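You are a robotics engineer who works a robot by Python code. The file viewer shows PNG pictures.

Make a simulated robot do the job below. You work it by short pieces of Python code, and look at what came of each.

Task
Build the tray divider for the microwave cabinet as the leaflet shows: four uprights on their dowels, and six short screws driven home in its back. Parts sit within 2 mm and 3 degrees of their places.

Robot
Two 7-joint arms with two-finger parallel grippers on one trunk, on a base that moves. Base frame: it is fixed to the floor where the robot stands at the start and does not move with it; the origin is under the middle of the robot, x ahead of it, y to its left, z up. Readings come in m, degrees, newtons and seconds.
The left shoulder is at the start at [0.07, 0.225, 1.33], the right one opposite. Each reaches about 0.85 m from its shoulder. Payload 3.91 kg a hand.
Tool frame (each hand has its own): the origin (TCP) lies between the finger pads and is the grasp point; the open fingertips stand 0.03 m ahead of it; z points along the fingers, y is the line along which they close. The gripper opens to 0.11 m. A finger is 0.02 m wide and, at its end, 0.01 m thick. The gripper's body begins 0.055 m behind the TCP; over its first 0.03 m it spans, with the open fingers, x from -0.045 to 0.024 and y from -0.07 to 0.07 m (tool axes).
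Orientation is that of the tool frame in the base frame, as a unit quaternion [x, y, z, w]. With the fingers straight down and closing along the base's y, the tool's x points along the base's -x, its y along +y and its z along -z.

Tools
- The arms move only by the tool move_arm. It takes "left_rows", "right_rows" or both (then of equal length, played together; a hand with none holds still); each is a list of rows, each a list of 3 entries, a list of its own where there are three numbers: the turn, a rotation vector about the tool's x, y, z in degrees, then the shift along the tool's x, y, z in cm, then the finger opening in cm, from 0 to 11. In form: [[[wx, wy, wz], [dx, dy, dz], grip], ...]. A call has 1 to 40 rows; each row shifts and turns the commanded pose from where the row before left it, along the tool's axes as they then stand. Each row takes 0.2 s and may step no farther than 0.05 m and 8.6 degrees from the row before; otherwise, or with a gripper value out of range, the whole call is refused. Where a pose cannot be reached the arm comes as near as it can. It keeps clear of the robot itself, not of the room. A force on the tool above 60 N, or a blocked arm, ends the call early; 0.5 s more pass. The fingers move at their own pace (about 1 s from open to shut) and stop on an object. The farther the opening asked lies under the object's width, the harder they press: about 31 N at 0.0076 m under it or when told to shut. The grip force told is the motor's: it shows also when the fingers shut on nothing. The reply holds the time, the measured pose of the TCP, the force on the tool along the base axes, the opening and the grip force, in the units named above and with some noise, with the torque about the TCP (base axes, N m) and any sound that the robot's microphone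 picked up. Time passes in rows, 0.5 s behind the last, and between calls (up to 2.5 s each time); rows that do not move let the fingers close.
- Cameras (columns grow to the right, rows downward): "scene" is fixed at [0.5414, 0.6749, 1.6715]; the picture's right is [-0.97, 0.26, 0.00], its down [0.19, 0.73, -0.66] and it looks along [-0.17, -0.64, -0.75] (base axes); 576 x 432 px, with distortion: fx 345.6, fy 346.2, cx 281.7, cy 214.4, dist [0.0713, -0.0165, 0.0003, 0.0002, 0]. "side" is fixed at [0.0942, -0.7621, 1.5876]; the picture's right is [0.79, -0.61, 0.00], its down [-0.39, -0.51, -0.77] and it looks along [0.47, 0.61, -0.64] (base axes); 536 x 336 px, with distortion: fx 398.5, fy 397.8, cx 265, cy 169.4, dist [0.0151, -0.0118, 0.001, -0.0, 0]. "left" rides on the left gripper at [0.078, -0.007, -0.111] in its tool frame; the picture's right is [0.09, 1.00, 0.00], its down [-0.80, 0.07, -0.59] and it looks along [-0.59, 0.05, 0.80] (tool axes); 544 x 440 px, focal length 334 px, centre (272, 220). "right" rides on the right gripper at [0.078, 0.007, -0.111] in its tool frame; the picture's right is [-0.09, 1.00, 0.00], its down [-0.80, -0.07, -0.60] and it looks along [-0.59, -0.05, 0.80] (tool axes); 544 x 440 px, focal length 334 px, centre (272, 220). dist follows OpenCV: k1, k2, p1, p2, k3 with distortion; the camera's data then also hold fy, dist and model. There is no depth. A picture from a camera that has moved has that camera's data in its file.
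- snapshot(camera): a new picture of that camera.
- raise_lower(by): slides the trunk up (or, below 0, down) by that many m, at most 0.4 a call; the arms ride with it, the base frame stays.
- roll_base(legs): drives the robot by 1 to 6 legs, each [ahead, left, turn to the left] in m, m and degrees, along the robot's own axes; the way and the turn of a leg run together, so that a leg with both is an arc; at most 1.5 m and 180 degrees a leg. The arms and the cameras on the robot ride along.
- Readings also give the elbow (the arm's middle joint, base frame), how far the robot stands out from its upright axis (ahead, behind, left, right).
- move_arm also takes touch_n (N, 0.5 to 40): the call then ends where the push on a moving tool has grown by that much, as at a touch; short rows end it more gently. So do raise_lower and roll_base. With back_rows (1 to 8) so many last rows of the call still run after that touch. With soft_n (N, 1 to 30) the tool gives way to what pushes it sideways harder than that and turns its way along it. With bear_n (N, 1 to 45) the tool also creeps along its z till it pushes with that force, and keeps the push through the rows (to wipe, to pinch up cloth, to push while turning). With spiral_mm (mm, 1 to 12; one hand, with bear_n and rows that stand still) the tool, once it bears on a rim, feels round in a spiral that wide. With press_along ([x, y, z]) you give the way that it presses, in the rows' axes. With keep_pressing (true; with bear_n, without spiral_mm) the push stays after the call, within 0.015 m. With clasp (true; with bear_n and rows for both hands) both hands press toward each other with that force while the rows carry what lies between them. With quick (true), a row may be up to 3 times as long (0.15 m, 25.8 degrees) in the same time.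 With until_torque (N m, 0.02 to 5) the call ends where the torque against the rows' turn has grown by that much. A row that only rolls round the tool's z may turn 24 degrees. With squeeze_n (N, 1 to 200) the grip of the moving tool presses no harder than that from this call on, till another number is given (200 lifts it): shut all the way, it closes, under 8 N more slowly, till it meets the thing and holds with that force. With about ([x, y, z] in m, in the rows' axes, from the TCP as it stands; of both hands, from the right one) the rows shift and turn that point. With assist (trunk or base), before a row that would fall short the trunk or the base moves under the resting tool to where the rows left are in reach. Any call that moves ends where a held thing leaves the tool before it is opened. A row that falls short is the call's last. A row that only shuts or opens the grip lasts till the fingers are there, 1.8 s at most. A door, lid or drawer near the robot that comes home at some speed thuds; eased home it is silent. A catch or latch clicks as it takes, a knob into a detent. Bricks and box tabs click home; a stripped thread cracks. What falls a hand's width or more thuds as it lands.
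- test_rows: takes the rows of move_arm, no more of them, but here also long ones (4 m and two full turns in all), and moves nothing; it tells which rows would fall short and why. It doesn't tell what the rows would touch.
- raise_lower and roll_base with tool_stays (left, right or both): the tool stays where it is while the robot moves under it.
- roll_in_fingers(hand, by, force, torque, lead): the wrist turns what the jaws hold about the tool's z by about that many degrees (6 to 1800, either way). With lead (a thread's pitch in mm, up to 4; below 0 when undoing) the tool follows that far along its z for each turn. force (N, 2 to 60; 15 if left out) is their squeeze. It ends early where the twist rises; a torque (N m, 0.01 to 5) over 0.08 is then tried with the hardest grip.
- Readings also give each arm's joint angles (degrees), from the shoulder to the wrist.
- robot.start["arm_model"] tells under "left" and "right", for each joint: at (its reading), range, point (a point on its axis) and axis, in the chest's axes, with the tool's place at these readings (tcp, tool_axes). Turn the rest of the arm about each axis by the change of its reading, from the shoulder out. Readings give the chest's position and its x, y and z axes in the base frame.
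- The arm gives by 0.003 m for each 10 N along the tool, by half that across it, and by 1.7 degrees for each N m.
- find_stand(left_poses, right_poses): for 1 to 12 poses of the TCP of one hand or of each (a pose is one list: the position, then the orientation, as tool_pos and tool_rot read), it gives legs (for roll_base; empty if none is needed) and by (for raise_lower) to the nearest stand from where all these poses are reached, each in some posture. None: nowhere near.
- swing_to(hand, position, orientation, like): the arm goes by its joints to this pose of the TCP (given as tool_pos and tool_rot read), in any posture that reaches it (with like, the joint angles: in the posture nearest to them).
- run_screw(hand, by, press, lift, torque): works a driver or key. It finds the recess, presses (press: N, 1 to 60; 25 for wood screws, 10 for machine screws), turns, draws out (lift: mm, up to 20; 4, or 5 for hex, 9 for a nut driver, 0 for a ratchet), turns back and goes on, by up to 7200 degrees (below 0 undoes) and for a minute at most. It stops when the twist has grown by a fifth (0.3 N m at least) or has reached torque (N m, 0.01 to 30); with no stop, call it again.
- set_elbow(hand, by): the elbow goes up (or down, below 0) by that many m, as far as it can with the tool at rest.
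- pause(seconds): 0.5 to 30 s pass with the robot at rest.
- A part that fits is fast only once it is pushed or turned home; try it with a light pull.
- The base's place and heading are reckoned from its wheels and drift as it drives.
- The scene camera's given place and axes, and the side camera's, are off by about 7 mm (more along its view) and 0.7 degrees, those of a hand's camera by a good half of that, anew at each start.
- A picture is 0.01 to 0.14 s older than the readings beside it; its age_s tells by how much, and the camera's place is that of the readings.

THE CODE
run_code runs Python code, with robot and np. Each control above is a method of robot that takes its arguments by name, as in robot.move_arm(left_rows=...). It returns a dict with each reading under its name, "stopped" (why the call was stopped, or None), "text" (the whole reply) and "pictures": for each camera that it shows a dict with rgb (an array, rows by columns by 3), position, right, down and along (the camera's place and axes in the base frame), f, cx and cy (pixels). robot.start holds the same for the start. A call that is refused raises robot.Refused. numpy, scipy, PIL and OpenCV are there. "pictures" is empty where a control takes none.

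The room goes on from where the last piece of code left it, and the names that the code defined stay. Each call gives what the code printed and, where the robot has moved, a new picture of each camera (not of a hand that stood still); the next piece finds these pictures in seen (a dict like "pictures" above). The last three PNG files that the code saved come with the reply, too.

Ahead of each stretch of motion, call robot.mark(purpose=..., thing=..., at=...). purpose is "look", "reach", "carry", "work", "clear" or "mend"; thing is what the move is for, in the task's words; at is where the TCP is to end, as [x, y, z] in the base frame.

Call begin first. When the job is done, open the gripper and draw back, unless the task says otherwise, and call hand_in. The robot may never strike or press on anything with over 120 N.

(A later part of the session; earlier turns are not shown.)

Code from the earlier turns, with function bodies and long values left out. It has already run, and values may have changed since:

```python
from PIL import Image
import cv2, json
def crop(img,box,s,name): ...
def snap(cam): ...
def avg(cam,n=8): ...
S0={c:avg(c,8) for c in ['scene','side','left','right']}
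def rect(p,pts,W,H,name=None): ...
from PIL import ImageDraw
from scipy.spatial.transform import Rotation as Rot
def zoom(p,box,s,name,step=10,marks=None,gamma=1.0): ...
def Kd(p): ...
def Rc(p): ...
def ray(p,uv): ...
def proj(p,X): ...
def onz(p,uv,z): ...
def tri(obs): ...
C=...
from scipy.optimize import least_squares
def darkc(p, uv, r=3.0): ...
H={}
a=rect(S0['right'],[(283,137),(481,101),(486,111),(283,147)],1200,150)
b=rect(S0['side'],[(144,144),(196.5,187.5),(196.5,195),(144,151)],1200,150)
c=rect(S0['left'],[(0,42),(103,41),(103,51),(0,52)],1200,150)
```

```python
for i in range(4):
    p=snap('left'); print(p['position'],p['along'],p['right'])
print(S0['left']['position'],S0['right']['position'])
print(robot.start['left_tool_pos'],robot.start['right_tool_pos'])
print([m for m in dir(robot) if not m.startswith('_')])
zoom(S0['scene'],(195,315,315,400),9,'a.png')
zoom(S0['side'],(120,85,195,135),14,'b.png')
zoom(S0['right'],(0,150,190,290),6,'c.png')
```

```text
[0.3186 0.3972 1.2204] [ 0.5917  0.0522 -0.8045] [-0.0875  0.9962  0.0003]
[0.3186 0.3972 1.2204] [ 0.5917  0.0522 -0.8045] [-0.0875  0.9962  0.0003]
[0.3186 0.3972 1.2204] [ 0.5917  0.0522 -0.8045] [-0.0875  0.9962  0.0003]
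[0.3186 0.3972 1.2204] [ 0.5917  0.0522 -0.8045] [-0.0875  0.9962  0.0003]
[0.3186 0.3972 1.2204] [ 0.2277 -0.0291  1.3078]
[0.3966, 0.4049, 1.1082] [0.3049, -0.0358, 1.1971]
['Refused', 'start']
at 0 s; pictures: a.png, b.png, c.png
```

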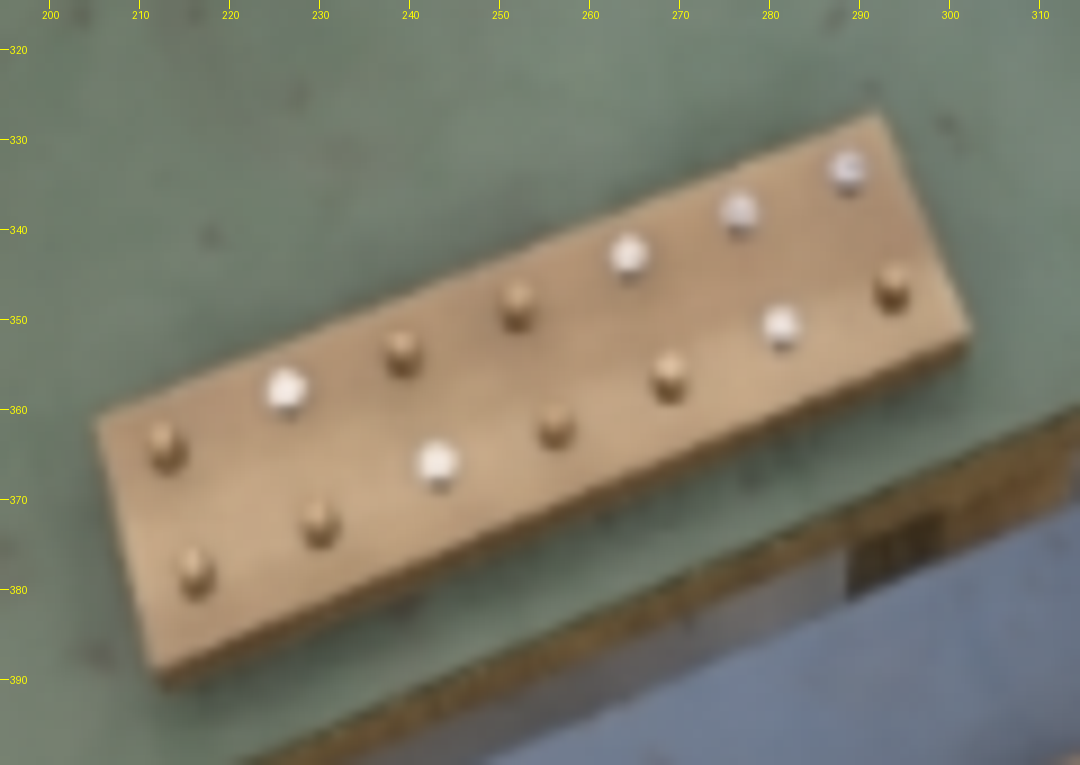

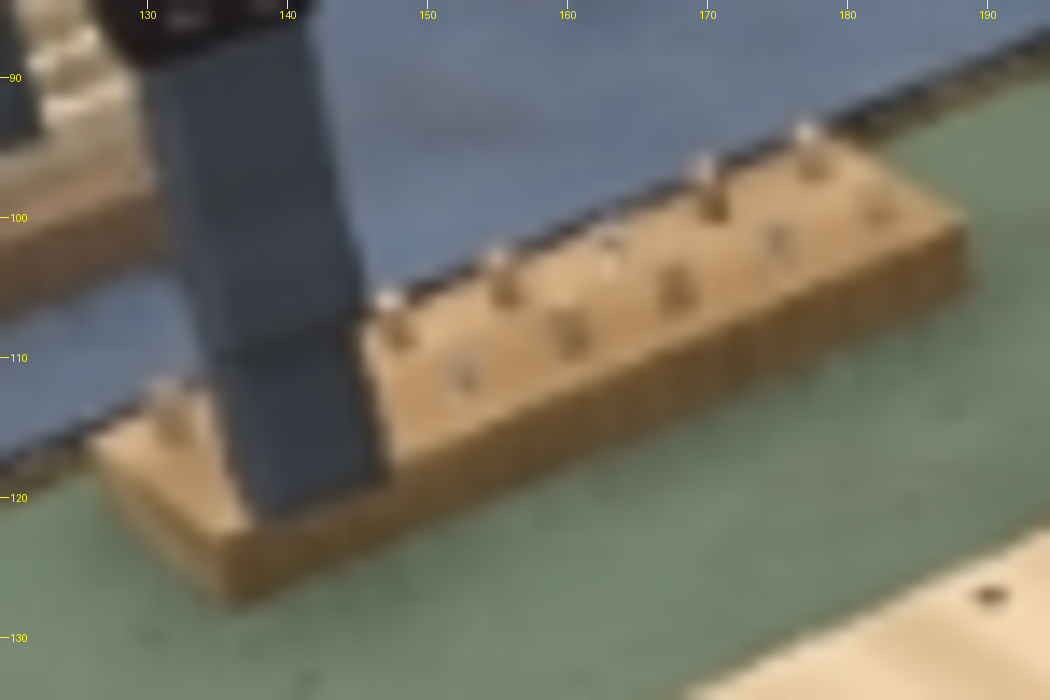

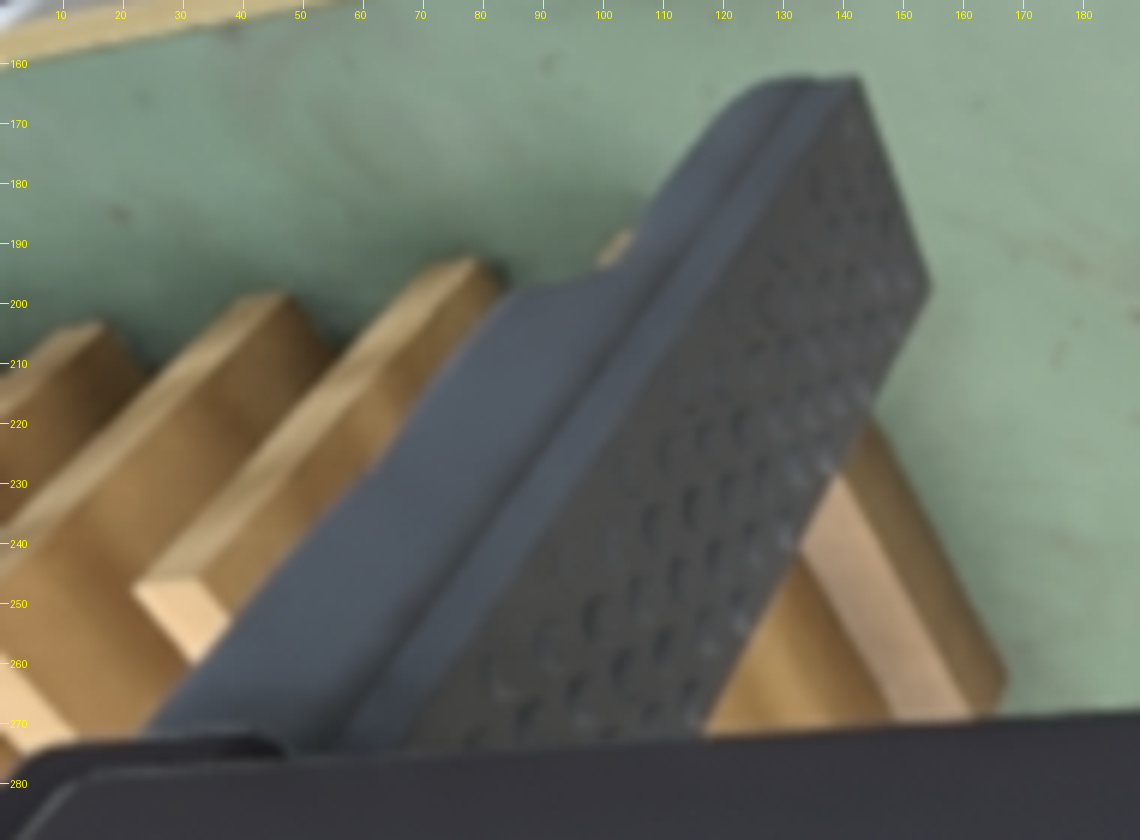

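```python
zoom(S0['left'],(370,140,450,220),10,'a.png',gamma=0.6)
zoom(S0['left'],(100,120,180,200),10,'b.png',gamma=0.6)
zoom(S0['right'],(370,125,450,205),10,'c.png',gamma=0.6)
```

```text
at 0 s; pictures: a.png, b.png, c.png
```

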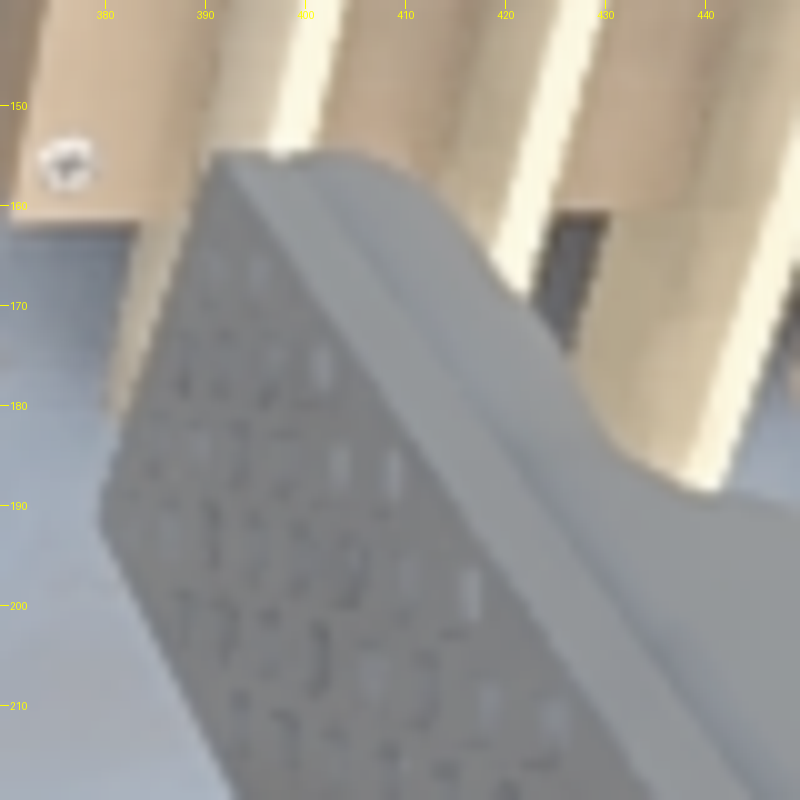

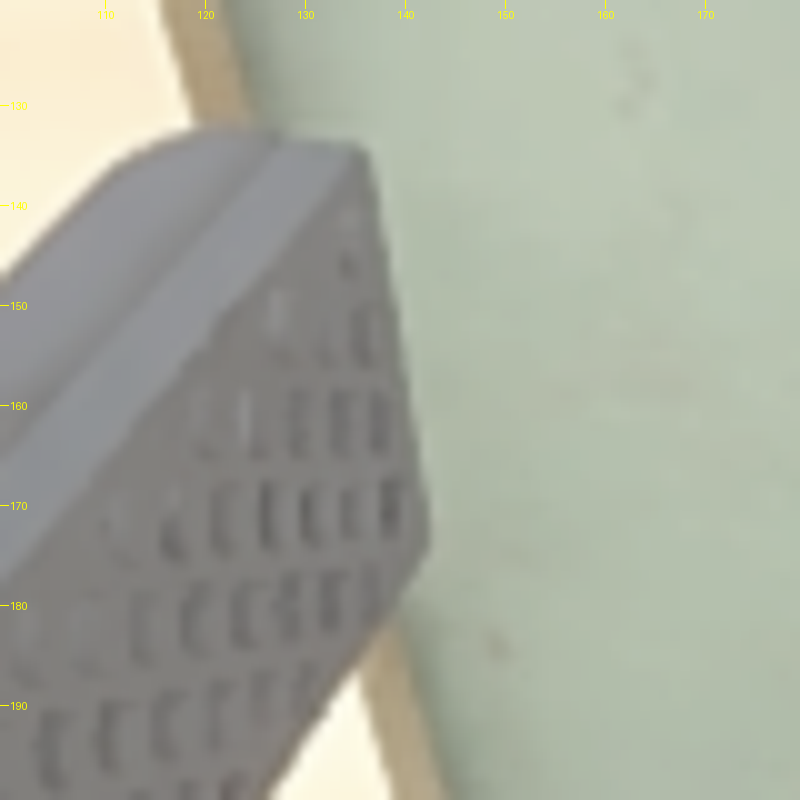

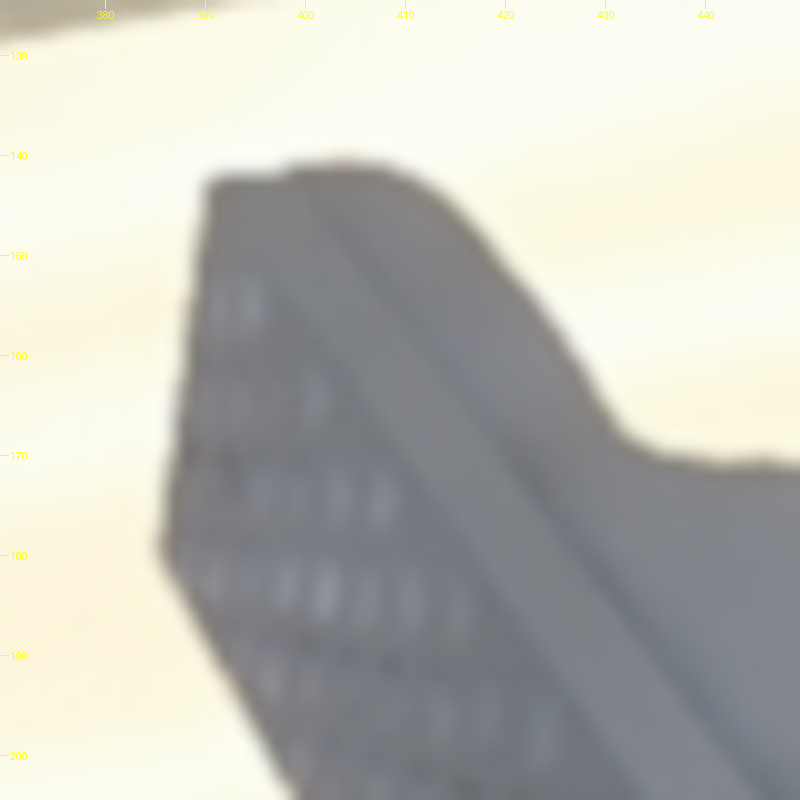

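```python
Rdown=np.diag([-1.,1,-1])
MR={h:Rc(S0[h])@Rot.from_quat(robot.start[h+'_tool_rot']).as_matrix() for h in('left','right')}  # cam<-tool
MT={'left':np.array([0.078,-0.007,-0.111]),'right':np.array([0.078,0.007,-0.111])}
print(MR)
DEL={c:np.zeros(6) for c in ('scene','side','left','right')}
def cor(p,c,d=None):
    d=DEL[c] if d is None else d
    R=Rc(p); q=dict(p); q['position']=np.array(p['position'])+d[:3]@R
    R2=Rot.from_rotvec(d[3:]).as_matrix()@R; q['right'],q['down'],q['along']=R2
    return q
def toolcam(h,d=None):
    return cor(dict(position=MT[h],right=MR[h][0],down=MR[h][1],along=MR[h][2],f=334.2,cx=272.,cy=220.),h,d)
def fproj(p,X):
    R=np.array([p['right'],p['down'],p['along']]); Y=(np.array(X)-p['position'])@R.T
    x,y=Y[...,0]/Y[...,2],Y[...,1]/Y[...,2]
    if 'dist' in p:
        k1,k2,p1,p2,k3=p['dist']; r2=x*x+y*y; s=1+k1*r2+k2*r2*r2
        x,y=x*s+2*p1*x*y+p2*(r2+2*x*x), y*s+p1*(r2+2*y*y)+2*p2*x*y
    return np.stack([p['f']*x+p['cx'],p.get('fy',p['f'])*y+p['cy']],-1)
FT={'left':[((.01,-.055,.03),(136.2,134)),((-.01,-.055,.03),(142.7,174)),((.01,.055,.03),(391,154.3)),((-.01,.055,.03),(379.3,191))],
'right':[((.01,-.055,.03),(142.6,162)),((-.01,-.055,.03),(154.8,197.3)),((.01,.055,.03),(390,142)),((-.01,.055,.03),(385.2,179.5))]}
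for h in FT:
    print(h,[ (fproj(toolcam(h),X)-uv).round(1) for X,uv in FT[h]])
VIEWS={c+'0':(c,S0[c]) for c in S0}
OBS=[] # (view, point, uv, sigma)
for c in H:
    for k in H[c]: OBS.append((c+'0','h'+k,H[c][k],0.25))
C['ln']['left']=(94.5,49); C['lf']['left']=(145,219.3)
for k in C:
    for c in C[k]: OBS.append((c+'0','c'+k,np.array(C[k][c]),0.6))
more={'k_rn':{'scene':(292.3,326.6),'left':(226.5,91.5),'side':(135.6,122.7)},'k_ln':{'scene':(302.5,351),'left':(286.8,91),'side':(125.5,116)},
'k_rf':{'scene':(205,360.8),'left':(241,249.3),'side':(188.7,100.2)},'k_lf':{'scene':(211.3,389),'left':(285,249.3)},
's_r0':{'scene':(288.6,333.2),'left':(241,109.5)},'s_r1':{'scene':(276.7,338),'left':(243.2,137.8)},'s_r2':{'scene':(264.3,342.8),'left':(244.8,163.6)},
's_r5':{'scene':(226.2,357.7),'left':(249.3,227.5)},'s_l1':{'scene':(281.2,350.8),'left':(271.3,137.5)},'s_l4':{'scene':(243,365.8),'left':(272.4,207.8)},
'd_l0':{'scene':(293.8,345),'left':(272,110),'side':(131,112.3)},'d_l2':{'scene':(269,355),'left':(272.6,165),'side':(147.2,106)},'d_l3':{'scene':(256.2,360.5),'left':(273,188.5),'side':(155,103)},
'd_l5':{'scene':(229.8,371),'left':(273.7,229.5),'side':(170,96.5)},'d_l6':{'scene':(215.8,376.5),'left':(273.8,247.8),'side':(177,94)},
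'd_r3':{'scene':(251.8,347),'left':(247,189)},'d_r4':{'scene':(239,352),'left':(248.4,210.4)},'d_r6':{'scene':(212.7,362.5),'left':(250.8,248)},
'u0_ln':{'scene':(220.3,126),'side':(276,207.3)},'u0_lf':{'scene':(158.7,140.7),'side':(336,165)},
'u1_ln':{'scene':(216,117),'side':(295,221.3),'right':(33,246)},'u1_lf':{'scene':(156.2,130.7),'side':(354.8,176)},
'u2_ln':{'scene':(212,108.5),'side':(316,236.3)},'u2_lf':{'scene':(154,121.3),'side':(375.3,188)},
'u3_ln':{'scene':(208.5,102.5),'side':(338,253)},'u3_lf':{'scene':(151.7,113),'side':(397,201)},
'b_ln':{'scene':(213,87.7),'side':(352.7,277.3)},'b_lf':{'scene':(136.7,101.5),'side':(432,201.3)},
'drv_top':{'scene':(75.5,113.3),'side':(422,115.3)},'yel_top':{'scene':(78.5,107.5),'side':(451.8,139.3)},'drv_bar':{'scene':(102.5,144.3),'side':(404.3,159.3)},
'lf_tl':{'scene':(64.5,280.5),'side':(251.2,28.7)},'lf_tr':{'scene':(66.5,141.9),'side':(359,72.5)},'lf_br':{'scene':(158.1,197.5),'side':(314,174.8)},'lf_bl':{'scene':(181.5,312.9),'side':(220.3,116.2)}}
for k in more:
    for c in more[k]: OBS.append((c+'0',k,np.array(more[k][c],float),0.5 if k[0] in 'sk' else 0.9))
PTS={}
EXTRA=[]
def BA(ftsig=1.5,verbose=True):
    names=sorted({o[1] for o in OBS}); names=[n for n in names if sum(o[1]==n for o in OBS)>=2]
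    for n in names:
        if n not in PTS: PTS[n]=tri([(cor(VIEWS[o[0]][1],VIEWS[o[0]][0]),o[2]) for o in OBS if o[1]==n])[0]
    cams=list(DEL); idx={n:i for i,n in enumerate(names)}
    hv=[v for v in VIEWS if VIEWS[v][0] in('left','right') and any(o[0]==v for o in OBS)]
    byv={v:[o for o in OBS if o[0]==v and o[1] in idx] for v in VIEWS}; byv={v:b for v,b in byv.items() if b}
    arr={v:(np.array([idx[o[1]] for o in b]),np.array([o[2] for o in b],float),np.array([o[3] for o in b])) for v,b in byv.items()}
    x0=np.r_[np.concatenate([DEL[c] for c in cams]),np.zeros(6*len(hv)),np.concatenate([PTS[n] for n in names])]
    o1=24+6*len(hv)
    def f(x,det=False):
        d={c:x[6*i:6*i+6] for i,c in enumerate(cams)}; X=x[o1:].reshape(-1,3); r=[]; dd={}
        for v,(ii,uv,sg) in arr.items():
            c,p=VIEWS[v]; e=d[c]+(x[24+6*hv.index(v):30+6*hv.index(v)] if v in hv else 0)
            er=fproj(cor(p,c,e),X[ii])-uv; dd[v]=er; r.append((er/sg[:,None]).ravel())
        for c in cams:
            s=np.array([.005,.005,.009,.008,.008,.008]) if c in('scene','side') else np.array([.003,.003,.004,.005,.005,.005])
            r.append(d[c]/s)
        r.append((x[24:o1].reshape(-1,6)/np.array([.0005]*3+[.0008]*3)).ravel())
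        for h in FT:
            er=fproj(toolcam(h,d[h]),np.array([a for a,b in FT[h]]))-np.array([b for a,b in FT[h]]); dd['ft'+h]=er; r.append(er.ravel()/ftsig)
        P_=dict(zip(names,X))
        for e in EXTRA: r.append(np.ravel(e(P_)))
        return dd if det else np.concatenate(r)
    s=least_squares(f,x0,loss='soft_l1',f_scale=2,x_scale=0.001)
    for i,c in enumerate(cams): DEL[c]=s.x[6*i:6*i+6].copy()
    for n in names: PTS[n]=s.x[o1+3*idx[n]:o1+3*idx[n]+3].copy()
    if verbose:
        for c in cams: print(c,DEL[c][:3]*1000,np.degrees(DEL[c][3:]))
        dd=f(s.x,True)
        for v in dd:
            print(v,'rms',np.sqrt((dd[v]**2).mean()).round(2), dd[v].round(1).tolist() if v[:2]=='ft' else [(o[1],e.round(1).tolist()) for o,e in zip(byv[v],dd[v]) if np.abs(e).max()>1.3])
        if hv: print('view offs mm',np.abs(s.x[24:o1].reshape(-1,6)[:,:3]).max(1).round(4)*1000)
    return s
def flat(pre,sig):
    def e(P_):
        z=np.array([P_[n][2] for n in P_ if n.startswith(pre)]); return (z-z.mean())/sig
    return e
EXTRA+= [flat(('h','c'),0.0002),flat('k_',0.0002),flat('s_',0.0003),flat('d_',0.0003),flat('u',0.0005)]
s=BA()
for n in PTS: print(n,PTS[n])
```

```text
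{'left': array([[ 0.0875,  0.9962, -0.0003],
       [-0.8014,  0.0702, -0.594 ],
       [-0.5917,  0.0522,  0.8045]]), 'right': array([[-0.0881,  0.9961,  0.0019],
       [-0.8007, -0.0697, -0.595 ],
       [-0.5925, -0.054 ,  0.8037]])}
left [array([16.8, 13.9]), array([15.4, 12. ]), array([-0.2, 12.7]), array([-0.3, 11.4])]
right [array([11.2,  4.5]), array([10.8,  4.7]), array([1.7, 5.4]), array([1.4, 6.1])]
scene [ 1.1952  0.3746 -5.9216] [ 0.8365 -0.4453 -0.3289]
side [ 3.1716 -2.2623  7.3877] [-0.015   0.1211 -0.262 ]
left [ 2.9427  4.081  10.3844] [-0.0099 -0.1209 -0.1611]
right [2.9123 1.5776 5.4722] [ 0.0205 -0.0104  0.0347]
scene0 rms 0.31 [('u1_ln', [0.5, 1.7])]
side0 rms 0.23 []
left0 rms 0.09 []
right0 rms 0.23 []
ftleft rms 0.77 [[0.0, -0.8], [0.3, 1.1], [0.5, -0.6], [-0.4, 1.4]]
ftright rms 0.98 [[0.5, -1.1], [1.3, 0.6], [-0.5, -1.0], [-0.9, 1.5]]
view offs mm [0.1 0.1]
b_lf [ 0.7338 -0.4981  0.9997]
b_ln [ 0.4668 -0.5257  0.9988]
clf [0.5988 0.2598 0.8626]
cln [0.3996 0.2395 0.8626]
crf [ 0.6264 -0.0097  0.8626]
crn [ 0.4263 -0.0292  0.8626]
d_l0 [0.4363 0.4115 0.8829]
d_l2 [0.4963 0.4174 0.8829]
d_l3 [0.5262 0.4206 0.8829]
d_l5 [0.5858 0.4266 0.8829]
d_l6 [0.6159 0.4294 0.8829]
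d_r3 [0.5294 0.3906 0.8829]
d_r4 [0.5593 0.3935 0.8829]
d_r6 [0.6188 0.3994 0.8829]
drv_bar [ 0.8547 -0.3467  0.9562]
drv_top [ 0.8823 -0.3448  1.0747]
h0f [0.5846 0.0002 0.8626]
h0n [ 0.4652 -0.0118  0.8626]
h1f [0.5765 0.0808 0.8626]
h1n [0.4572 0.0689 0.8626]
h2f [0.5683 0.1614 0.8625]
h2n [0.4489 0.1491 0.8626]
h3f [0.5603 0.242  0.8626]
h3n [0.4407 0.2299 0.8626]
k_lf [0.6297 0.4463 0.8689]
k_ln [0.4204 0.425  0.8689]
k_rf [0.6353 0.3861 0.8689]
k_rn [0.4264 0.365  0.8689]
lf_bl [0.6797 0.2506 0.8535]
lf_br [ 0.7205 -0.1688  0.8533]
lf_tl [0.8297 0.2662 1.1136]
lf_tr [ 0.8698 -0.1519  1.1138]
s_l1 [0.4671 0.4136 0.8777]
s_l4 [0.5565 0.4224 0.8777]
s_r0 [0.4401 0.3806 0.8777]
s_r1 [0.4698 0.3839 0.8777]
s_r2 [0.4999 0.3868 0.8777]
s_r5 [0.5891 0.3958 0.8777]
u0_lf [ 0.6765 -0.2805  0.9843]
u0_ln [ 0.4769 -0.3035  0.9843]
u1_lf [ 0.6817 -0.3351  0.9843]
u1_ln [ 0.4834 -0.3546  0.9841]
u2_lf [ 0.6868 -0.3905  0.9842]
u2_ln [ 0.4889 -0.4123  0.9843]
u3_lf [ 0.6921 -0.4451  0.9842]
u3_ln [ 0.4942 -0.4657  0.9841]
yel_top [ 0.8931 -0.4255  1.0458]
at 0 s; pictures: none, as the robot has not moved
```

```python
AM=robot.start['arm_model']
def fk(h,q):
    m=AM[h]; R=np.eye(3); t=np.zeros(3); pts=[]; axs=[]
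    for i in range(7):
        a=np.array(m['axis'][i]); a/=np.linalg.norm(a); p=np.array(m['point'][i])
        pts.append(R@p+t); axs.append(R@a)
        Ri=Rot.from_rotvec(a*np.radians(q[i]-m['at'][i])).as_matrix()
        t=t+R@(p-Ri@p); R=R@Ri
    A=np.array(m['tool_axes']).T; u,s_,vt=np.linalg.svd(A)
    return R@np.array(m['tcp'])+t, R@(u@vt), np.array(pts), np.array(axs)
def ik(h,pos,R,q0,chest,iters=150):
    q=np.array(q0,float); lo,hi=np.array(AM[h]['range']).T; tgt=np.array(pos)-chest
    for it in range(iters):
        p,Rm,pts,axs=fk(h,q)
        e=np.r_[tgt-p,0.3*Rot.from_matrix(R@Rm.T).as_rotvec()]
        J=np.vstack([np.cross(axs,p-pts).T,0.3*axs.T])
        u=(q-(lo+hi)/2)/((hi-lo)/2); g=-0.3*u**7*(it<iters-25)
        Ji=J.T@np.linalg.inv(J@J.T+1e-4*np.eye(6))
        dq=Ji@e+(np.eye(7)-Ji@J)@g
        dq*=min(1,0.2/(np.abs(dq).max()+1e-9))
        q=np.clip(q+np.degrees(dq),lo+1,hi-1)
    return q,np.linalg.norm(e),pts[3]+chest
def Rz(a): return Rot.from_euler('z',a,degrees=True).as_matrix()
def Ry(a): return Rot.from_euler('y',a,degrees=True).as_matrix()
def Rx(a): return Rot.from_euler('x',a,degrees=True).as_matrix()
def quat(R): return Rot.from_matrix(R).as_quat().tolist()
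YAW=5.8
RL=Rz(YAW+90)@Rdown; RR=Rz(YAW)@Rdown
qL0=np.array(robot.start['left_joint angles']); qR0=np.array(robot.start['right_joint angles'])
qLb=qL0.copy(); qLb[6]=-141
for ch in ([0.005,0,1.329],[0.10,0.0,1.329],[0.13,0.0,1.28]):
    ch=np.array(ch); print('chest',ch)
    for nm,h,p,R,q0 in [('dow0','left',(0.436,0.41,0.90),RL,qLb),('dow6','left',(0.62,0.43,0.90),RL,qLb),('h0f','left',(0.585,0,0.90),RL,qLb),('h3n','left',(0.44,0.23,0.90),RL,qLb),
        ('u0','right',(0.58,-0.3,0.98),RR,qR0),('u3','right',(0.6,-0.46,0.98),RR,qR0),('back','right',(0.6,-0.52,1.0),RR,qR0),('p3','right',(0.5,0.236,0.99),RR,qR0),('p3up','right',(0.5,0.236,1.08),RR,qR0),('p0','right',(0.525,0,0.99),RR,qR0),('drv','right',(0.882,-0.345,1.06),RR,qR0)]:
        q,e,el=ik(h,p,R,q0,ch); print(nm,q.round(0),round(e,4),el.round(2))
r=robot.find_stand(left_poses=[[0.62,0.43,0.9]+quat(RL),[0.585,0,0.9]+quat(RL),[0.44,0.23,0.9]+quat(RL)],right_poses=[[0.6,-0.52,1.0]+quat(RR),[0.5,0.236,0.99]+quat(RR),[0.5,0.236,1.08]+quat(RR)])
print(r['text'])
zoom(S0['scene'],(250,180,460,400),4,'a.png',step=20)
```

```text
chest [0.005 0.    1.329]
dow0 [ -65.  136.    9.   94.  -27.   14. -129.] 0.0 [0.28 0.43 1.41]
dow6 [ -65.  146.    9.   53.  -15.   43. -119.] 0.2205 [0.31 0.39 1.42]
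h0f [-65. 146.  48.  78. -45.  15. -97.] 0.3655 [0.31 0.38 1.43]
h3n [ -65.  146.   27.  103.  -35.    5. -107.] 0.0783 [0.31 0.38 1.42]
u0 [ 130.   14. -146.   91.  -14.   45. -171.] 0.338 [ 0.31 -0.29  1.5 ]
u3 [ 146.   24. -146.   98.  -15.   55. -171.] 0.5098 [ 0.24 -0.34  1.55]
back [ 160.   30. -146.  114.  -24.   46. -171.] 0.5473 [ 0.17 -0.36  1.58]
p3 [  99.  -22. -146.   39.  -40.   50. -171.] 0.2145 [ 0.34 -0.1   1.36]
p3up [ 116.  -22. -145.   48.  -32.   58. -165.] 0.1889 [ 0.32 -0.1   1.43]
p0 [ 117.  -13. -146.   80.  -24.   35. -171.] 0.0614 [ 0.34 -0.15  1.44]
drv [  94.   12. -146.   14.    0.   81. -171.] 0.3033 [ 0.37 -0.26  1.31]
chest [0.1   0.    1.329]
dow0 [ -53.  124.   -1.  111.  -29.    2. -136.] 0.0 [0.31 0.47 1.41]
dow6 [ -65.  146.    7.   74.  -18.   29. -123.] 0.0938 [0.4  0.39 1.42]
h0f [-65. 146.  50.  94. -47.   6. -89.] 0.3074 [0.4  0.38 1.43]
h3n [ -65.  146.   21.  120.  -32.   -7. -103.] 0.0344 [0.4  0.38 1.42]
u0 [ 133.   27. -146.  106.  -27.   30. -171.] 0.2784 [ 0.38 -0.35  1.5 ]
u3 [ 148.   40. -146.  101.  -37.   47. -171.] 0.4491 [ 0.3  -0.41  1.52]
back [ 151.   50. -146.   88.  -54.   52. -171.] 0.5082 [ 0.27 -0.45  1.49]
p3 [ 103.  -22. -128.   58.  -54.   33. -171.] 0.1637 [ 0.43 -0.1   1.38]
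p3up [ 119.  -22. -123.   63.  -52.   43. -170.] 0.1282 [ 0.41 -0.1   1.45]
p0 [ 121.   -8. -142.  100.  -31.   22. -171.] 0.0002 [ 0.43 -0.18  1.47]
drv [  89.    9. -146.    3.    1.   90. -171.] 0.2755 [ 0.46 -0.28  1.33]
chest [0.13 0.   1.28]
dow0 [ -30.  119.  -15.  121.  -36.    1. -139.] 0.0 [0.28 0.49 1.39]
dow6 [ -63.  139.   12.   85.  -32.   25. -132.] 0.0 [0.41 0.42 1.37]
h0f [-65. 146.  55. 100. -53.   7. -87.] 0.2533 [0.43 0.38 1.38]
h3n [ -61.  138.   24.  131.  -42.   -9. -102.] 0.0 [0.4  0.42 1.38]
u0 [ 140.   35. -146.  112.  -38.   28. -171.] 0.252 [ 0.37 -0.39  1.46]
u3 [ 153.   46. -146.  100.  -49.   48. -171.] 0.4322 [ 0.31 -0.43  1.47]
back [ 169.   46. -146.  114.  -54.   49. -171.] 0.4712 [ 0.25 -0.43  1.49]
p3 [ 110.  -22. -118.   64.  -60.   31. -171.] 0.1282 [ 0.45 -0.1   1.36]
p3up [ 131.  -22. -119.   70.  -48.   48. -163.] 0.106 [ 0.41 -0.1   1.45]
p0 [ 128.   -3. -135.  109.  -36.   23. -169.] 0.0 [ 0.44 -0.2   1.45]
drv [  94.   10. -146.    5.    2.   94. -171.] 0.2698 [ 0.49 -0.29  1.31]
legs: [[0.225, 0.0, 0.0], [0.0, 0.0, 15.0]]
by: 0.0
at 0 s; pictures: scene, side, a.png
```

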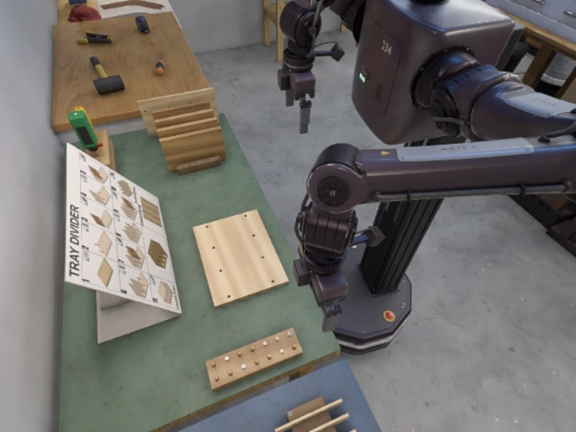

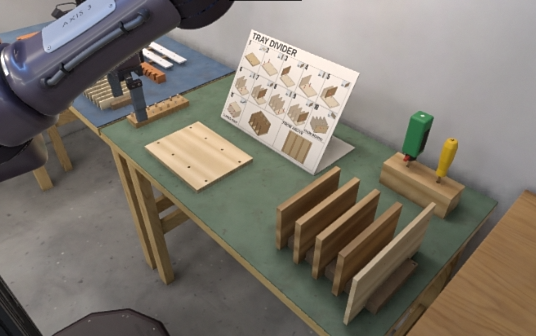

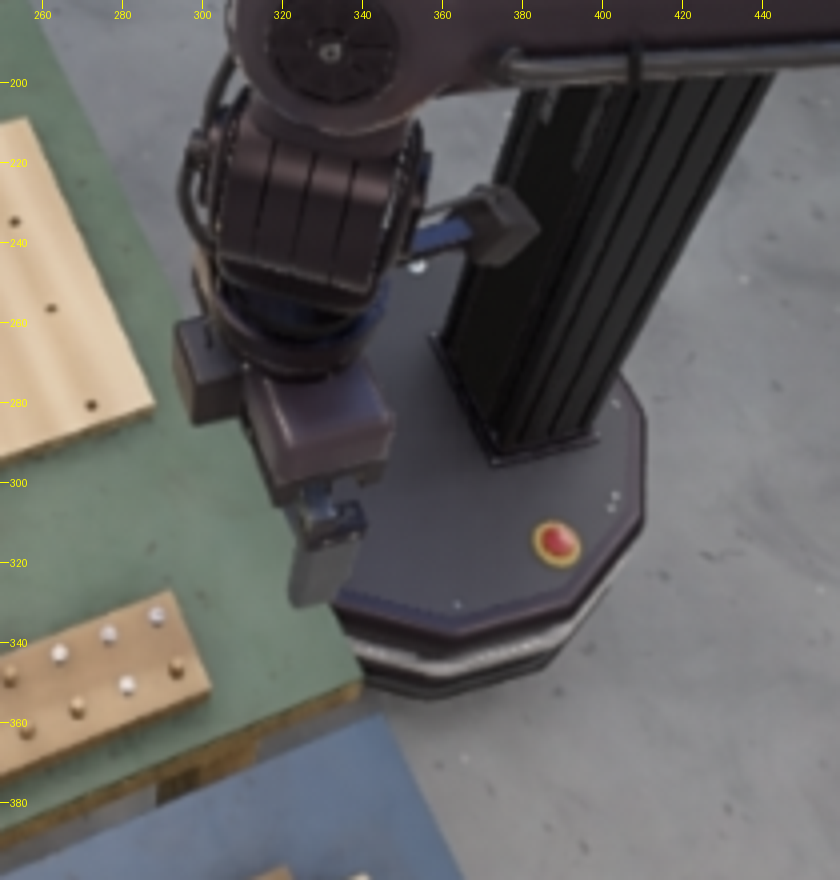

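```python
def rodr(a,t):
    K=np.array([[0,-a[2],a[1]],[a[2],0,-a[0]],[-a[1],a[0],0]]); return np.eye(3)+np.sin(t)*K+(1-np.cos(t))*K@K
_A={h:(np.array(AM[h]['axis'])/np.linalg.norm(AM[h]['axis'],axis=1)[:,None],np.array(AM[h]['point']),np.array(AM[h]['at']),np.array(AM[h]['tcp']),Rot.from_matrix(np.array(AM[h]['tool_axes']).T).as_matrix(),np.array(AM[h]['range'])) for h in AM}
def fk(h,q):
    ax,pt,at,tcp,TA,_=_A[h]; R=np.eye(3); t=np.zeros(3); pts=np.zeros((7,3)); axs=np.zeros((7,3))
    for i in range(7):
        pts[i]=R@pt[i]+t; axs[i]=R@ax[i]
        Ri=rodr(ax[i],np.radians(q[i]-at[i])); t=t+R@(pt[i]-Ri@pt[i]); R=R@Ri
    return R@tcp+t,R@TA,pts,axs
def ik(h,pos,R,q0,chest,yaw=0,wm=0.004,wq=0.0):
    lo,hi=_A[h][5].T; Y=Rz(yaw); tgt=Y.T@(np.array(pos)-chest); R=Y.T@R; mid=(lo+hi)/2; hw=(hi-lo)/2; q0=np.clip(np.array(q0,float),lo+1.1,hi-1.1)
    def f(q):
        p,Rm,pts,axs=fk(h,q); return np.r_[p-tgt,0.3*Rot.from_matrix(Rm@R.T).as_rotvec(),wm*((q-mid)/hw)**5,wq*(q-q0)/57]
    def J(q):
        p,Rm,pts,axs=fk(h,q); return np.vstack([np.cross(axs,p-pts).T*np.pi/180,0.3*axs.T*np.pi/180,np.diag(wm*5*((q-mid)/hw)**4/hw),np.eye(7)*wq/57])
    s=least_squares(f,q0,J,bounds=(lo+1,hi-1),max_nfev=60,x_scale=30)
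    return s.x,np.linalg.norm(s.fun[:6]),Y@fk(h,s.x)[2][3]+chest
def margin(h,q):
    lo,hi=_A[h][5].T; return np.minimum(q-lo,hi-q).min()
tests=[('dow0','left',(0.436,0.41,0.90),RL,qLb),('dow6','left',(0.62,0.43,0.90),RL,qLb),('h0f','left',(0.585,0,0.90),RL,qLb),('h0n','left',(0.465,-0.01,0.90),RL,qLb),('h3n','left',(0.44,0.23,0.90),RL,qLb),('h0fup','left',(0.585,0,1.06),RL,qLb),
        ('u0','right',(0.58,-0.3,0.98),RR,qR0),('u3','right',(0.6,-0.46,0.98),RR,qR0),('back','right',(0.6,-0.52,1.0),RR,qR0),('p3','right',(0.5,0.236,0.99),RR,qR0),('p3up','right',(0.5,0.236,1.08),RR,qR0),('p0','right',(0.525,0,0.99),RR,qR0),('drv','right',(0.882,-0.345,1.06),RR,qR0)]
for ch,yw in (([0.005,0,1.329],0),([0.13,0.0,1.329],0),([0.13,0.0,1.25],0),([0.17,0.05,1.25],5)):
    ch=np.array(ch); print('chest',ch,yw)
    for nm,h,p,R,q0 in tests:
        q,e,el=ik(h,p,R,q0,ch,yw); print(' ',nm,q.round(0),round(e,4),el.round(2),round(margin(h,q)))
for c,uv in (('scene',(340,351)),('scene',(222.5,112.5)),('side',(100,127)),('side',(322,336)),('side',(498,202))):
    print(onz(cor(S0[c],c),uv,0.85))
```

```text
chest [0.005 0.    1.329] 0
  dow0 [ -65.  135.   10.   94.  -28.   14. -130.] 0.0002 [0.27 0.43 1.4 ] 1
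  dow6 [ -65.  146.    8.   77.  -19.   28. -124.] 0.0928 [0.31 0.39 1.42] 1
  h0f [ -65.  146.   42.  107.  -35.    7. -104.] 0.2097 [0.31 0.38 1.43] 1
  h0n [-65. 146.  42. 118. -36.   3. -97.] 0.1751 [0.31 0.38 1.43] 1
  h3n [ -65.  146.   23.  109.  -32.    5. -109.] 0.0359 [0.31 0.38 1.42] 1
  h0fup [ -65.  146.   60.  102.  -54.   14. -104.] 0.1477 [0.31 0.38 1.43] 1
  u0 [ 118.   15. -146.  103.  -50.    4. -171.] 0.2082 [ 0.34 -0.29  1.45] 1
  u3 [ 113.   27. -146.  103.  -61.  -11. -171.] 0.3013 [ 0.33 -0.35  1.42] 1
  back [ 114.   31. -146.  105.  -66.  -16. -171.] 0.3344 [ 0.32 -0.37  1.42] 1
  p3 [ 107.  -22. -131.   67.  -38.   29. -171.] 0.0873 [ 0.33 -0.1   1.4 ] 1
  p3up [ 118.  -22. -127.   68.  -41.   38. -171.] 0.0746 [ 0.32 -0.1   1.45] 1
  p0 [ 118.  -11. -146.   85.  -30.   30. -171.] 0.0388 [ 0.34 -0.16  1.45] 1
  drv [  82.   21. -146.    3.   30.   81. -171.] 0.2537 [ 0.35 -0.32  1.27] 1
chest [0.13  0.    1.329] 0
  dow0 [  49.   88.  -83.  112.  -58.  -13. -154.] 0.0 [0.22 0.52 1.31] 18
  dow6 [ -65.  146.    0.   86.  -14.   23. -122.] 0.0216 [0.43 0.39 1.42] 1
  h0f [-65. 146.  42. 118. -36.   2. -97.] 0.1674 [0.43 0.38 1.43] 1
  h0n [-65. 146.  41. 130. -37.  -4. -89.] 0.1555 [0.43 0.38 1.43] 1
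  h3n [ -65.  146.   17.  126.  -29.  -11. -103.] 0.0115 [0.43 0.39 1.42] 1
  h0fup [-65. 146.  63. 116. -58.  12. -92.] 0.1015 [0.43 0.38 1.43] 1
  u0 [ 121.   21. -146.  123.  -53.   -4. -171.] 0.1621 [ 0.45 -0.32  1.46] 1
  u3 [ 114.   35. -146.  123.  -70.  -21. -171.] 0.26 [ 0.43 -0.39  1.42] 1
  back [ 114.   41. -146.  125.  -77.  -26. -171.] 0.2945 [ 0.42 -0.42  1.41] 1
  p3 [ 101.  -22. -114.   77.  -58.   14. -171.] 0.0545 [ 0.46 -0.1   1.37] 1
  p3up [ 112.  -22. -108.   78.  -62.   25. -171.] 0.0424 [ 0.45 -0.1   1.43] 1
  p0 [ 119.   -4. -137.  105.  -37.   17. -171.] 0.0001 [ 0.46 -0.19  1.46] 1
  drv [ 115.   16. -146.   73.  -40.   21. -171.] 0.2943 [ 0.47 -0.3   1.44] 1
chest [0.13 0.   1.25] 0
  dow0 [ -19.  119.  -20.  123.  -42.    3. -140.] 0.0 [0.26 0.49 1.37] 21
  dow6 [ -58.  135.   15.   87.  -40.   25. -136.] 0.0001 [0.39 0.43 1.35] 8
  h0f [-65. 146.  52. 117. -47.   6. -94.] 0.1289 [0.43 0.38 1.35] 1
  h0n [-65. 146.  53. 131. -48.   1. -83.] 0.1166 [0.43 0.38 1.35] 1
  h3n [ -56.  134.   27.  134.  -48.   -6. -102.] 0.0001 [0.38 0.43 1.36] 10
  h0fup [-65. 146.  75. 113. -70.  17. -92.] 0.0879 [0.43 0.37 1.36] 1
  u0 [ 136.   22. -146.  128.  -52.    6. -171.] 0.1599 [ 0.4  -0.33  1.44] 1
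  u3 [ 127.   37. -146.  130.  -72.  -13. -171.] 0.2614 [ 0.4  -0.4   1.39] 1
  back [ 127.   43. -146.  132.  -80.  -19. -171.] 0.298 [ 0.39 -0.43  1.37] 1
  p3 [ 111.  -22. -109.   78.  -62.   23. -171.] 0.0436 [ 0.45 -0.1   1.34] 1
  p3up [ 124.  -22. -106.   76.  -63.   37. -171.] 0.0363 [ 0.42 -0.1   1.4 ] 1
  p0 [ 133.   -1. -134.  110.  -36.   27. -168.] 0.0001 [ 0.43 -0.21  1.44] 4
  drv [ 123.   17. -146.   75.  -40.   27. -171.] 0.2962 [ 0.45 -0.3   1.4 ] 1
chest [0.17 0.05 1.25] 5
  dow0 [ -31.  114.   -1.  132.  -51.   -5. -133.] 0.0 [0.27 0.56 1.34] 12
  dow6 [ -60.  138.   24.   96.  -44.   18. -131.] 0.0002 [0.4  0.49 1.35] 6
  h0f [-65. 146.  56. 124. -45.   5. -92.] 0.1803 [0.44 0.45 1.35] 1
  h0n [-65. 146.  57. 137. -45.   1. -82.] 0.1717 [0.44 0.45 1.35] 1
  h3n [-65. 146.  41. 137. -51.  -8. -89.] 0.0025 [0.44 0.45 1.35] 1
  h0fup [-65. 146.  78. 121. -64.  17. -87.] 0.1402 [0.44 0.45 1.36] 1
  u0 [ 134.   40. -146.  141.  -68.   -5. -171.] 0.175 [ 0.45 -0.34  1.4 ] 1
  u3 [ 123.   52. -146.  136.  -83.  -22. -171.] 0.2787 [ 0.45 -0.38  1.34] 1
  back [ 122.   53. -146.  132.  -83.  -24. -171.] 0.3227 [ 0.44 -0.39  1.33] 1
  p3 [ 118.  -19. -114.   89.  -57.   27. -160.] 0.0002 [ 0.49 -0.03  1.38] 4
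  p3up [ 136.  -17. -113.   92.  -49.   43. -155.] 0.0001 [ 0.44 -0.05  1.45] 6
  p0 [ 129.   19. -129.  127.  -50.   16. -171.] 0.0001 [ 0.49 -0.24  1.42] 1
  drv [ 129.   27. -146.   93.  -56.   10. -171.] 0.3142 [ 0.49 -0.28  1.41] 1
[0.333  0.4412 0.85  ]
[ 0.4418 -0.5918  0.85  ]
[0.3347 0.4427 0.85  ]
[ 0.4153 -0.5216  0.85  ]
[ 1.0278 -0.537   0.85  ]
at 0 s; pictures: none, as the robot has not moved
```

```python
rng=np.random.default_rng(0)
def ikm(h,pos,R,chest,yaw=0,n=None):
    best=None
    for q0 in ([60,50,-50,90,-40,20,100],[60,50,-50,90,-40,20,-100],[90,70,-100,90,-50,20,0],[0,110,0,100,-60,10,100],[0,110,0,100,-60,10,-100],[110,20,-90,90,-70,30,130],[110,20,-90,90,-70,30,-130]):
        q,e,el=ik(h,pos,R,q0,chest,yaw); sc=e*1e4*(e>0.001)-margin(h,q)
        if best is None or sc<best[0]: best=(sc,q,e,el)
    return best[1:]
RRb=Rz(YAW+180)@Rdown
tests=[('dow0','left',(0.436,0.41,0.90),RL),('dow6','left',(0.62,0.43,0.90),RL),('h0f','left',(0.585,0,0.90),RL),('h0n','left',(0.465,-0.01,0.90),RL),('h3n','left',(0.44,0.23,0.90),RL),('h0fup','left',(0.585,0,1.06),RL),
        ('u0','right',(0.58,-0.3,0.98),RR),('u3','right',(0.6,-0.46,0.98),RR),('back','right',(0.6,-0.52,1.0),RR),('p3','right',(0.5,0.236,0.99),RR),('p3up','right',(0.5,0.236,1.08),RR),('p0','right',(0.525,0,0.99),RR),('p0up','right',(0.525,0,1.08),RR),('drv','right',(0.882,-0.345,1.06),RR)]
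for ch,yw in (([0.005,0,1.329],0),([0.13,0.0,1.329],0),([0.16,0.04,1.329],6),([0.16,0.04,1.25],6)):
    ch=np.array(ch); print('chest',ch,yw)
    for nm,h,p,R in tests:
        q,e,el=ikm(h,p,R,ch,yw); print(' ',nm,q.round(0),round(e,4),el.round(2),round(margin(h,q)))
```

```text
chest [0.005 0.    1.329] 0
  dow0 [  82.   67. -112.   89.  -61.   -2. -152.] 0.0 [0.2  0.49 1.31] 20
  dow6 [ 48.  20.  11.  32. -35. -81. 107.] 0.0 [0.29 0.33 1.16] 30
  h0f [  79.  -12. -121.   30.  -65.   19. -125.] 0.0003 [0.35 0.14 1.27] 11
  h0n [  84.    5. -115.   76.  -64.    0. -102.] 0.0 [0.37 0.23 1.29] 20
  h3n [  82.   48. -112.   98.  -63.   -9. -125.] 0.0 [0.28 0.43 1.29] 21
  h0fup [ 105.   -5. -125.   55.  -68.   32. -112.] 0.0001 [0.36 0.18 1.4 ] 16
  u0 [  95.   36. -118.   67.  -68.   13.  116.] 0.0 [ 0.32 -0.39  1.34] 16
  u3 [  89.   35. -122.   34.  -70.   26.   88.] 0.0001 [ 0.33 -0.38  1.32] 14
  back [  89.   30. -144.   20.  -63.   49.   87.] 0.0006 [ 0.34 -0.37  1.31] 3
  p3 [ 79. -22. -89.  43. -78. -11. 147.] 0.0644 [ 0.34 -0.1   1.28] 1
  p3up [ 96. -22. -97.  49. -79.  10. 156.] 0.0615 [ 0.34 -0.1   1.35] 1
  p0 [  94.    3. -113.   70.  -70.   12.  152.] 0.0001 [ 0.37 -0.23  1.35] 14
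  p0up [ 109.    4. -116.   76.  -70.   24.  156.] 0.0001 [ 0.36 -0.23  1.42] 14
  drv [ 80.   8.   1.   7.  -0. -73. -14.] 0.1383 [ 0.37 -0.27  1.3 ] 5
chest [0.13  0.    1.329] 0
  dow0 [ -47.  116.   -5.  115.  -33.   -3. -141.] 0.0001 [0.3  0.49 1.4 ] 19
  dow6 [  86.   57. -119.   73.  -59.    7. -155.] 0.0001 [0.37 0.46 1.31] 17
  h0f [  84.    7. -115.   78.  -64.   -1. -101.] 0.0 [0.49 0.24 1.29] 20
  h0n [  84.    8. -117.  101.  -64.  -11.  -82.] 0.0 [0.49 0.24 1.29] 20
  h3n [  73.   62. -108.  122.  -65.  -24. -118.] 0.0 [0.35 0.48 1.28] 19
  h0fup [ 112.    8. -118.   94.  -63.   20.  -89.] 0.0 [0.48 0.25 1.43] 21
  u0 [  98.   57. -117.  102.  -69.    0.  128.] 0.0 [ 0.37 -0.47  1.35] 15
  u3 [  97.   67. -116.   82.  -71.    6.   99.] 0.0 [ 0.33 -0.5   1.34] 13
  back [-53. 128.   9.  80. -43.  29. 109.] 0.0001 [ 0.36 -0.46  1.43] 13
  p3 [ 77. -22. -91.  61. -83. -13. 166.] 0.0372 [ 0.46 -0.1   1.27] 1
  p3up [ 94. -22. -93.  66. -83.   6. 171.] 0.0377 [ 0.47 -0.1   1.35] 1
  p0 [ 119.   -4. -137.  105.  -37.   17. -171.] 0.0001 [ 0.46 -0.19  1.46] 1
  p0up [ 134.   -1. -134.  111.  -36.   29. -168.] 0.0001 [ 0.42 -0.21  1.53] 4
  drv [  93.   10. -146.   17.  -59.   51.  109.] 0.0652 [ 0.49 -0.27  1.33] 1
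chest [0.16  0.04  1.329] 6
  dow0 [  65.   80.  -99.  117.  -61.  -18. -147.] 0.0 [0.23 0.57 1.3 ] 23
  dow6 [  86.   50. -117.   80.  -60.    3. -149.] 0.0 [0.38 0.51 1.31] 23
  h0f [  82.   -7. -113.   72.  -66.   -1. -100.] 0.0001 [0.5  0.25 1.28] 16
  h0n [  82.   -6. -115.   95.  -66.  -10.  -80.] 0.0001 [0.5  0.25 1.28] 17
  h3n [  78.   46. -114.  122.  -65.  -24. -107.] 0.0 [0.4  0.49 1.27] 19
  h0fup [ 111.   -5. -115.   89.  -63.   22.  -86.] 0.0 [0.48 0.25 1.43] 18
  u0 [-44. 120.  11. 113. -49.   7. 131.] 0.0001 [ 0.4  -0.42  1.43] 22
  u3 [-36. 113.  -2.  91. -50.  18. 105.] 0.0 [ 0.36 -0.44  1.41] 30
  back [-34. 113.  -7.  82. -50.  25.  97.] 0.0 [ 0.36 -0.45  1.42] 32
  p3 [ 102.  -21. -117.   80.  -61.   17. -167.] 0.0003 [ 0.5  -0.03  1.38] 2
  p3up [ 120.  -20. -115.   87.  -56.   31. -160.] 0.0002 [ 0.48 -0.04  1.46] 3
  p0 [ 119.   12. -137.  120.  -42.    8. -171.] 0.0002 [ 0.52 -0.2   1.46] 1
  p0up [ 131.   19. -129.  125.  -50.   19. -170.] 0.0001 [ 0.48 -0.24  1.51] 2
  drv [  94.   21. -146.   18.  -65.   51.  100.] 0.035 [ 0.54 -0.25  1.33] 1
chest [0.16 0.04 1.25] 6
  dow0 [ -35.  117.    2.  129.  -49.   -3. -134.] 0.0 [0.27 0.54 1.35] 15
  dow6 [  99.   53. -121.   88.  -67.    7. -146.] 0.0 [0.37 0.52 1.27] 17
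  h0f [  97.   -6. -115.   83.  -65.   10.  -91.] 0.0 [0.5  0.25 1.28] 17
  h0n [  99.   -7. -113.  105.  -64.    2.  -70.] 0.0 [0.5  0.25 1.29] 16
  h3n [  98.   45. -120.  133.  -68.  -12.  -96.] 0.0001 [0.4  0.49 1.27] 11
  h0fup [ 124.   -4. -114.   91.  -62.   34.  -84.] 0.0 [0.46 0.25 1.41] 19
  u0 [-25. 120.   7. 118. -59.  14. 131.] 0.0 [ 0.36 -0.43  1.38] 25
  u3 [-19. 119. -12.  95. -55.  24. 105.] 0.0 [ 0.34 -0.44  1.38] 28
  back [-19. 120. -15.  85. -55.  31.  96.] 0.0 [ 0.34 -0.43  1.38] 27
  p3 [ 118.  -20. -115.   86.  -57.   29. -161.] 0.0002 [ 0.48 -0.03  1.37] 3
  p3up [ 136.  -18. -114.   89.  -49.   44. -156.] 0.0002 [ 0.44 -0.05  1.45] 5
  p0 [ 129.   18. -130.  125.  -49.   17. -170.] 0.0001 [ 0.49 -0.23  1.42] 2
  p0up [ 142.   22. -125.  126.  -53.   32. -171.] 0.0001 [ 0.44 -0.26  1.47] 1
  drv [ 102.   21. -146.   20.  -74.   51.   93.] 0.0414 [ 0.54 -0.25  1.3 ] 1
at 0 s; pictures: none, as the robot has not moved
```

```python
tests=[('dow0','left',(0.436,0.41,0.90),RL,[80,60,-110,100,-60,0,-140]),('dow0u','left',(0.436,0.41,1.06),RL,[80,60,-110,100,-60,0,-140]),('dow6','left',(0.62,0.43,0.90),RL,[80,60,-110,100,-60,0,-140]),('h0f','left',(0.585,0,0.90),RL,[80,0,-110,90,-60,0,-100]),('h0n','left',(0.465,-0.01,0.90),RL,[80,0,-110,90,-60,0,-100]),('h3n','left',(0.44,0.23,0.90),RL,[80,50,-110,100,-60,0,-100]),('h0fup','left',(0.585,0,1.07),RL,[100,0,-110,90,-60,0,-100]),('h0nup','left',(0.465,0,1.07),RL,[100,0,-110,90,-60,0,-100]),
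        ('u0','right',(0.58,-0.3,0.98),RRb,[95,50,-115,90,-65,0,-50]),('u3','right',(0.6,-0.46,0.98),RRb,[95,50,-115,90,-65,0,-50]),('u3up','right',(0.6,-0.46,1.08),RRb,[95,50,-115,90,-65,0,-50]),('p3','right',(0.5,0.236,0.99),RRb,[95,-10,-115,90,-65,0,0]),('p3up','right',(0.5,0.236,1.05),RRb,[95,-10,-115,90,-65,0,0]),('p0','right',(0.525,0,0.99),RRb,[95,10,-115,90,-65,0,0]),('p0up','right',(0.525,0,1.07),RRb,[95,10,-115,90,-65,0,0])]
res=[]
for x in (0.12,0.16,0.20):
  for y in (0.0,0.04,0.08):
    for yw in (0,6,12,18):
        ch=np.array([x+0.005,y,1.329]); ms=[]
        for nm,h,p,R,q0 in tests:
            q,e,el=ik(h,p,R,q0,ch,yw); ms.append(margin(h,q) if e<0.001 else -e*1000)
        res.append((min(ms),x,y,yw,tests[int(np.argmin(ms))][0],np.round(ms)))
for r in sorted(res,key=lambda r:-r[0])[:12]: print(r)
```

```text
(np.float64(7.4235630965769275), 0.16, 0.0, 18, 'dow0u', array([20.,  7., 18.,  9., 13., 20., 10., 16., 21., 34., 24., 11., 11., 19., 15.]))
(np.float64(4.012005401634955), 0.12, 0.0, 18, 'h0f', array([21., 10., 16.,  4., 12., 20.,  7., 15., 28., 35., 26., 12., 12., 19., 18.]))
(np.float64(3.7437183887253838), 0.16, 0.04, 12, 'dow0u', array([21.,  4., 23.,  9., 12., 19., 11., 14., 26., 30., 26., 11., 11., 19., 15.]))
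(np.float64(3.1581237555812436), 0.2, 0.04, 18, 'p0up', array([21.,  6., 23.,  5.,  7., 19.,  7.,  9., 17., 31., 20., 15., 16., 10.,  3.]))
(np.float64(2.822776669076873), 0.2, 0.0, 18, 'dow0u', array([18.,  3., 19., 12., 13., 19., 13., 16., 14., 32., 20.,  9.,  9., 15.,  9.]))
(np.float64(2.8075269020668543), 0.2, 0.08, 12, 'dow0u', array([21.,  3., 23.,  5.,  5., 18.,  6.,  7., 23., 35., 25., 15., 16., 10.,  3.]))
(np.float64(2.3588665680295726), 0.2, 0.0, 12, 'p3', array([16., 10., 18., 18., 17., 18., 20., 21., 17., 35., 24.,  2.,  3., 19., 13.]))
(np.float64(2.2446520529499594), 0.16, 0.08, 12, 'h0f', array([21.,  7., 23.,  2.,  5., 19.,  4.,  8., 29., 37., 26., 17., 18., 17., 11.]))
(np.float64(2.1215135187098575), 0.16, 0.04, 18, 'h0f', array([21.,  9., 22.,  2.,  7., 20.,  4.,  9., 24., 35., 24., 17., 18., 16., 10.]))
(np.float64(1.961382825943332), 0.2, 0.04, 6, 'dow0u', array([20.,  2., 23., 18., 15., 15., 20., 18.,  9., 27., 26.,  3.,  4., 19., 13.]))
(np.float64(1.0000001445148712), 0.12, 0.04, 6, 'u3up', array([22.,  1., 22., 14., 17., 19., 16., 20., 12., 11.,  1.,  4.,  5., 20., 20.]))
(np.float64(1.0000000001246434), 0.12, 0.08, 6, 'u3up', array([21.,  5., 24.,  6., 11., 19.,  9., 13., 12., 12.,  1., 11., 12., 19., 18.]))
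at 0 s; pictures: none, as the robot has not moved
```

```python
ST=dict(robot.start)
LOG=[]
def upd(r,show=True):
    for k,v in r.items():
        if k!='pictures': ST[k]=v
    LOG.append({k:v for k,v in r.items() if k!='pictures'})
    if show:
        print(r['text'])
    return r
robot.mark(purpose='reach',thing='dowels and uprights',at=[0.455,0.51,1.108])
r=upd(robot.roll_base(legs=[[0.17,0.0,14]]))
```

```text
time: 2.3
left_tool_pos: [0.4528, 0.5083, 1.1074]
left_tool_rot: [-0.121, 0.993, -0.001, -0.001]
left_wrist_force: [-0.8, -0.4, -0.7]
left_moment: [0.02, 0.02, -0.02]
left_grip_width: 0.1101
left_finger_force: 0.0
left_joint angles: [-18.8, 112.8, 13.6, 114.1, -74.8, 16.8, 122.9]
left_elbow: [0.1673, 0.5336, 1.4368]
right_tool_pos: [0.4693, 0.0591, 1.1975]
right_tool_rot: [-0.121, 0.993, -0.001, -0.002]
right_wrist_force: [0.0, 0.3, 0.6]
right_moment: [-0.02, 0.0, 0.0]
right_grip_width: 0.1099
right_finger_force: 0.0
right_joint angles: [119.7, 24.0, -87.6, 128.5, -83.7, 30.1, -163.2]
right_elbow: [0.5483, -0.2243, 1.4704]
trunk travel left (down, up): [-0.825, 0.115]
robot x, y, heading: [0.1623, 0.0238, 13.9]
stands out: [0.449, 0.265, 0.58, 0.386]
chest position: [0.1699, 0.0242, 1.3298]
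chest axes: [[0.9708, 0.2398, -0.004], [-0.2398, 0.9708, -0.0017], [0.0035, 0.0026, 1.0]]
at 2 s; pictures: scene, right, left, side
```

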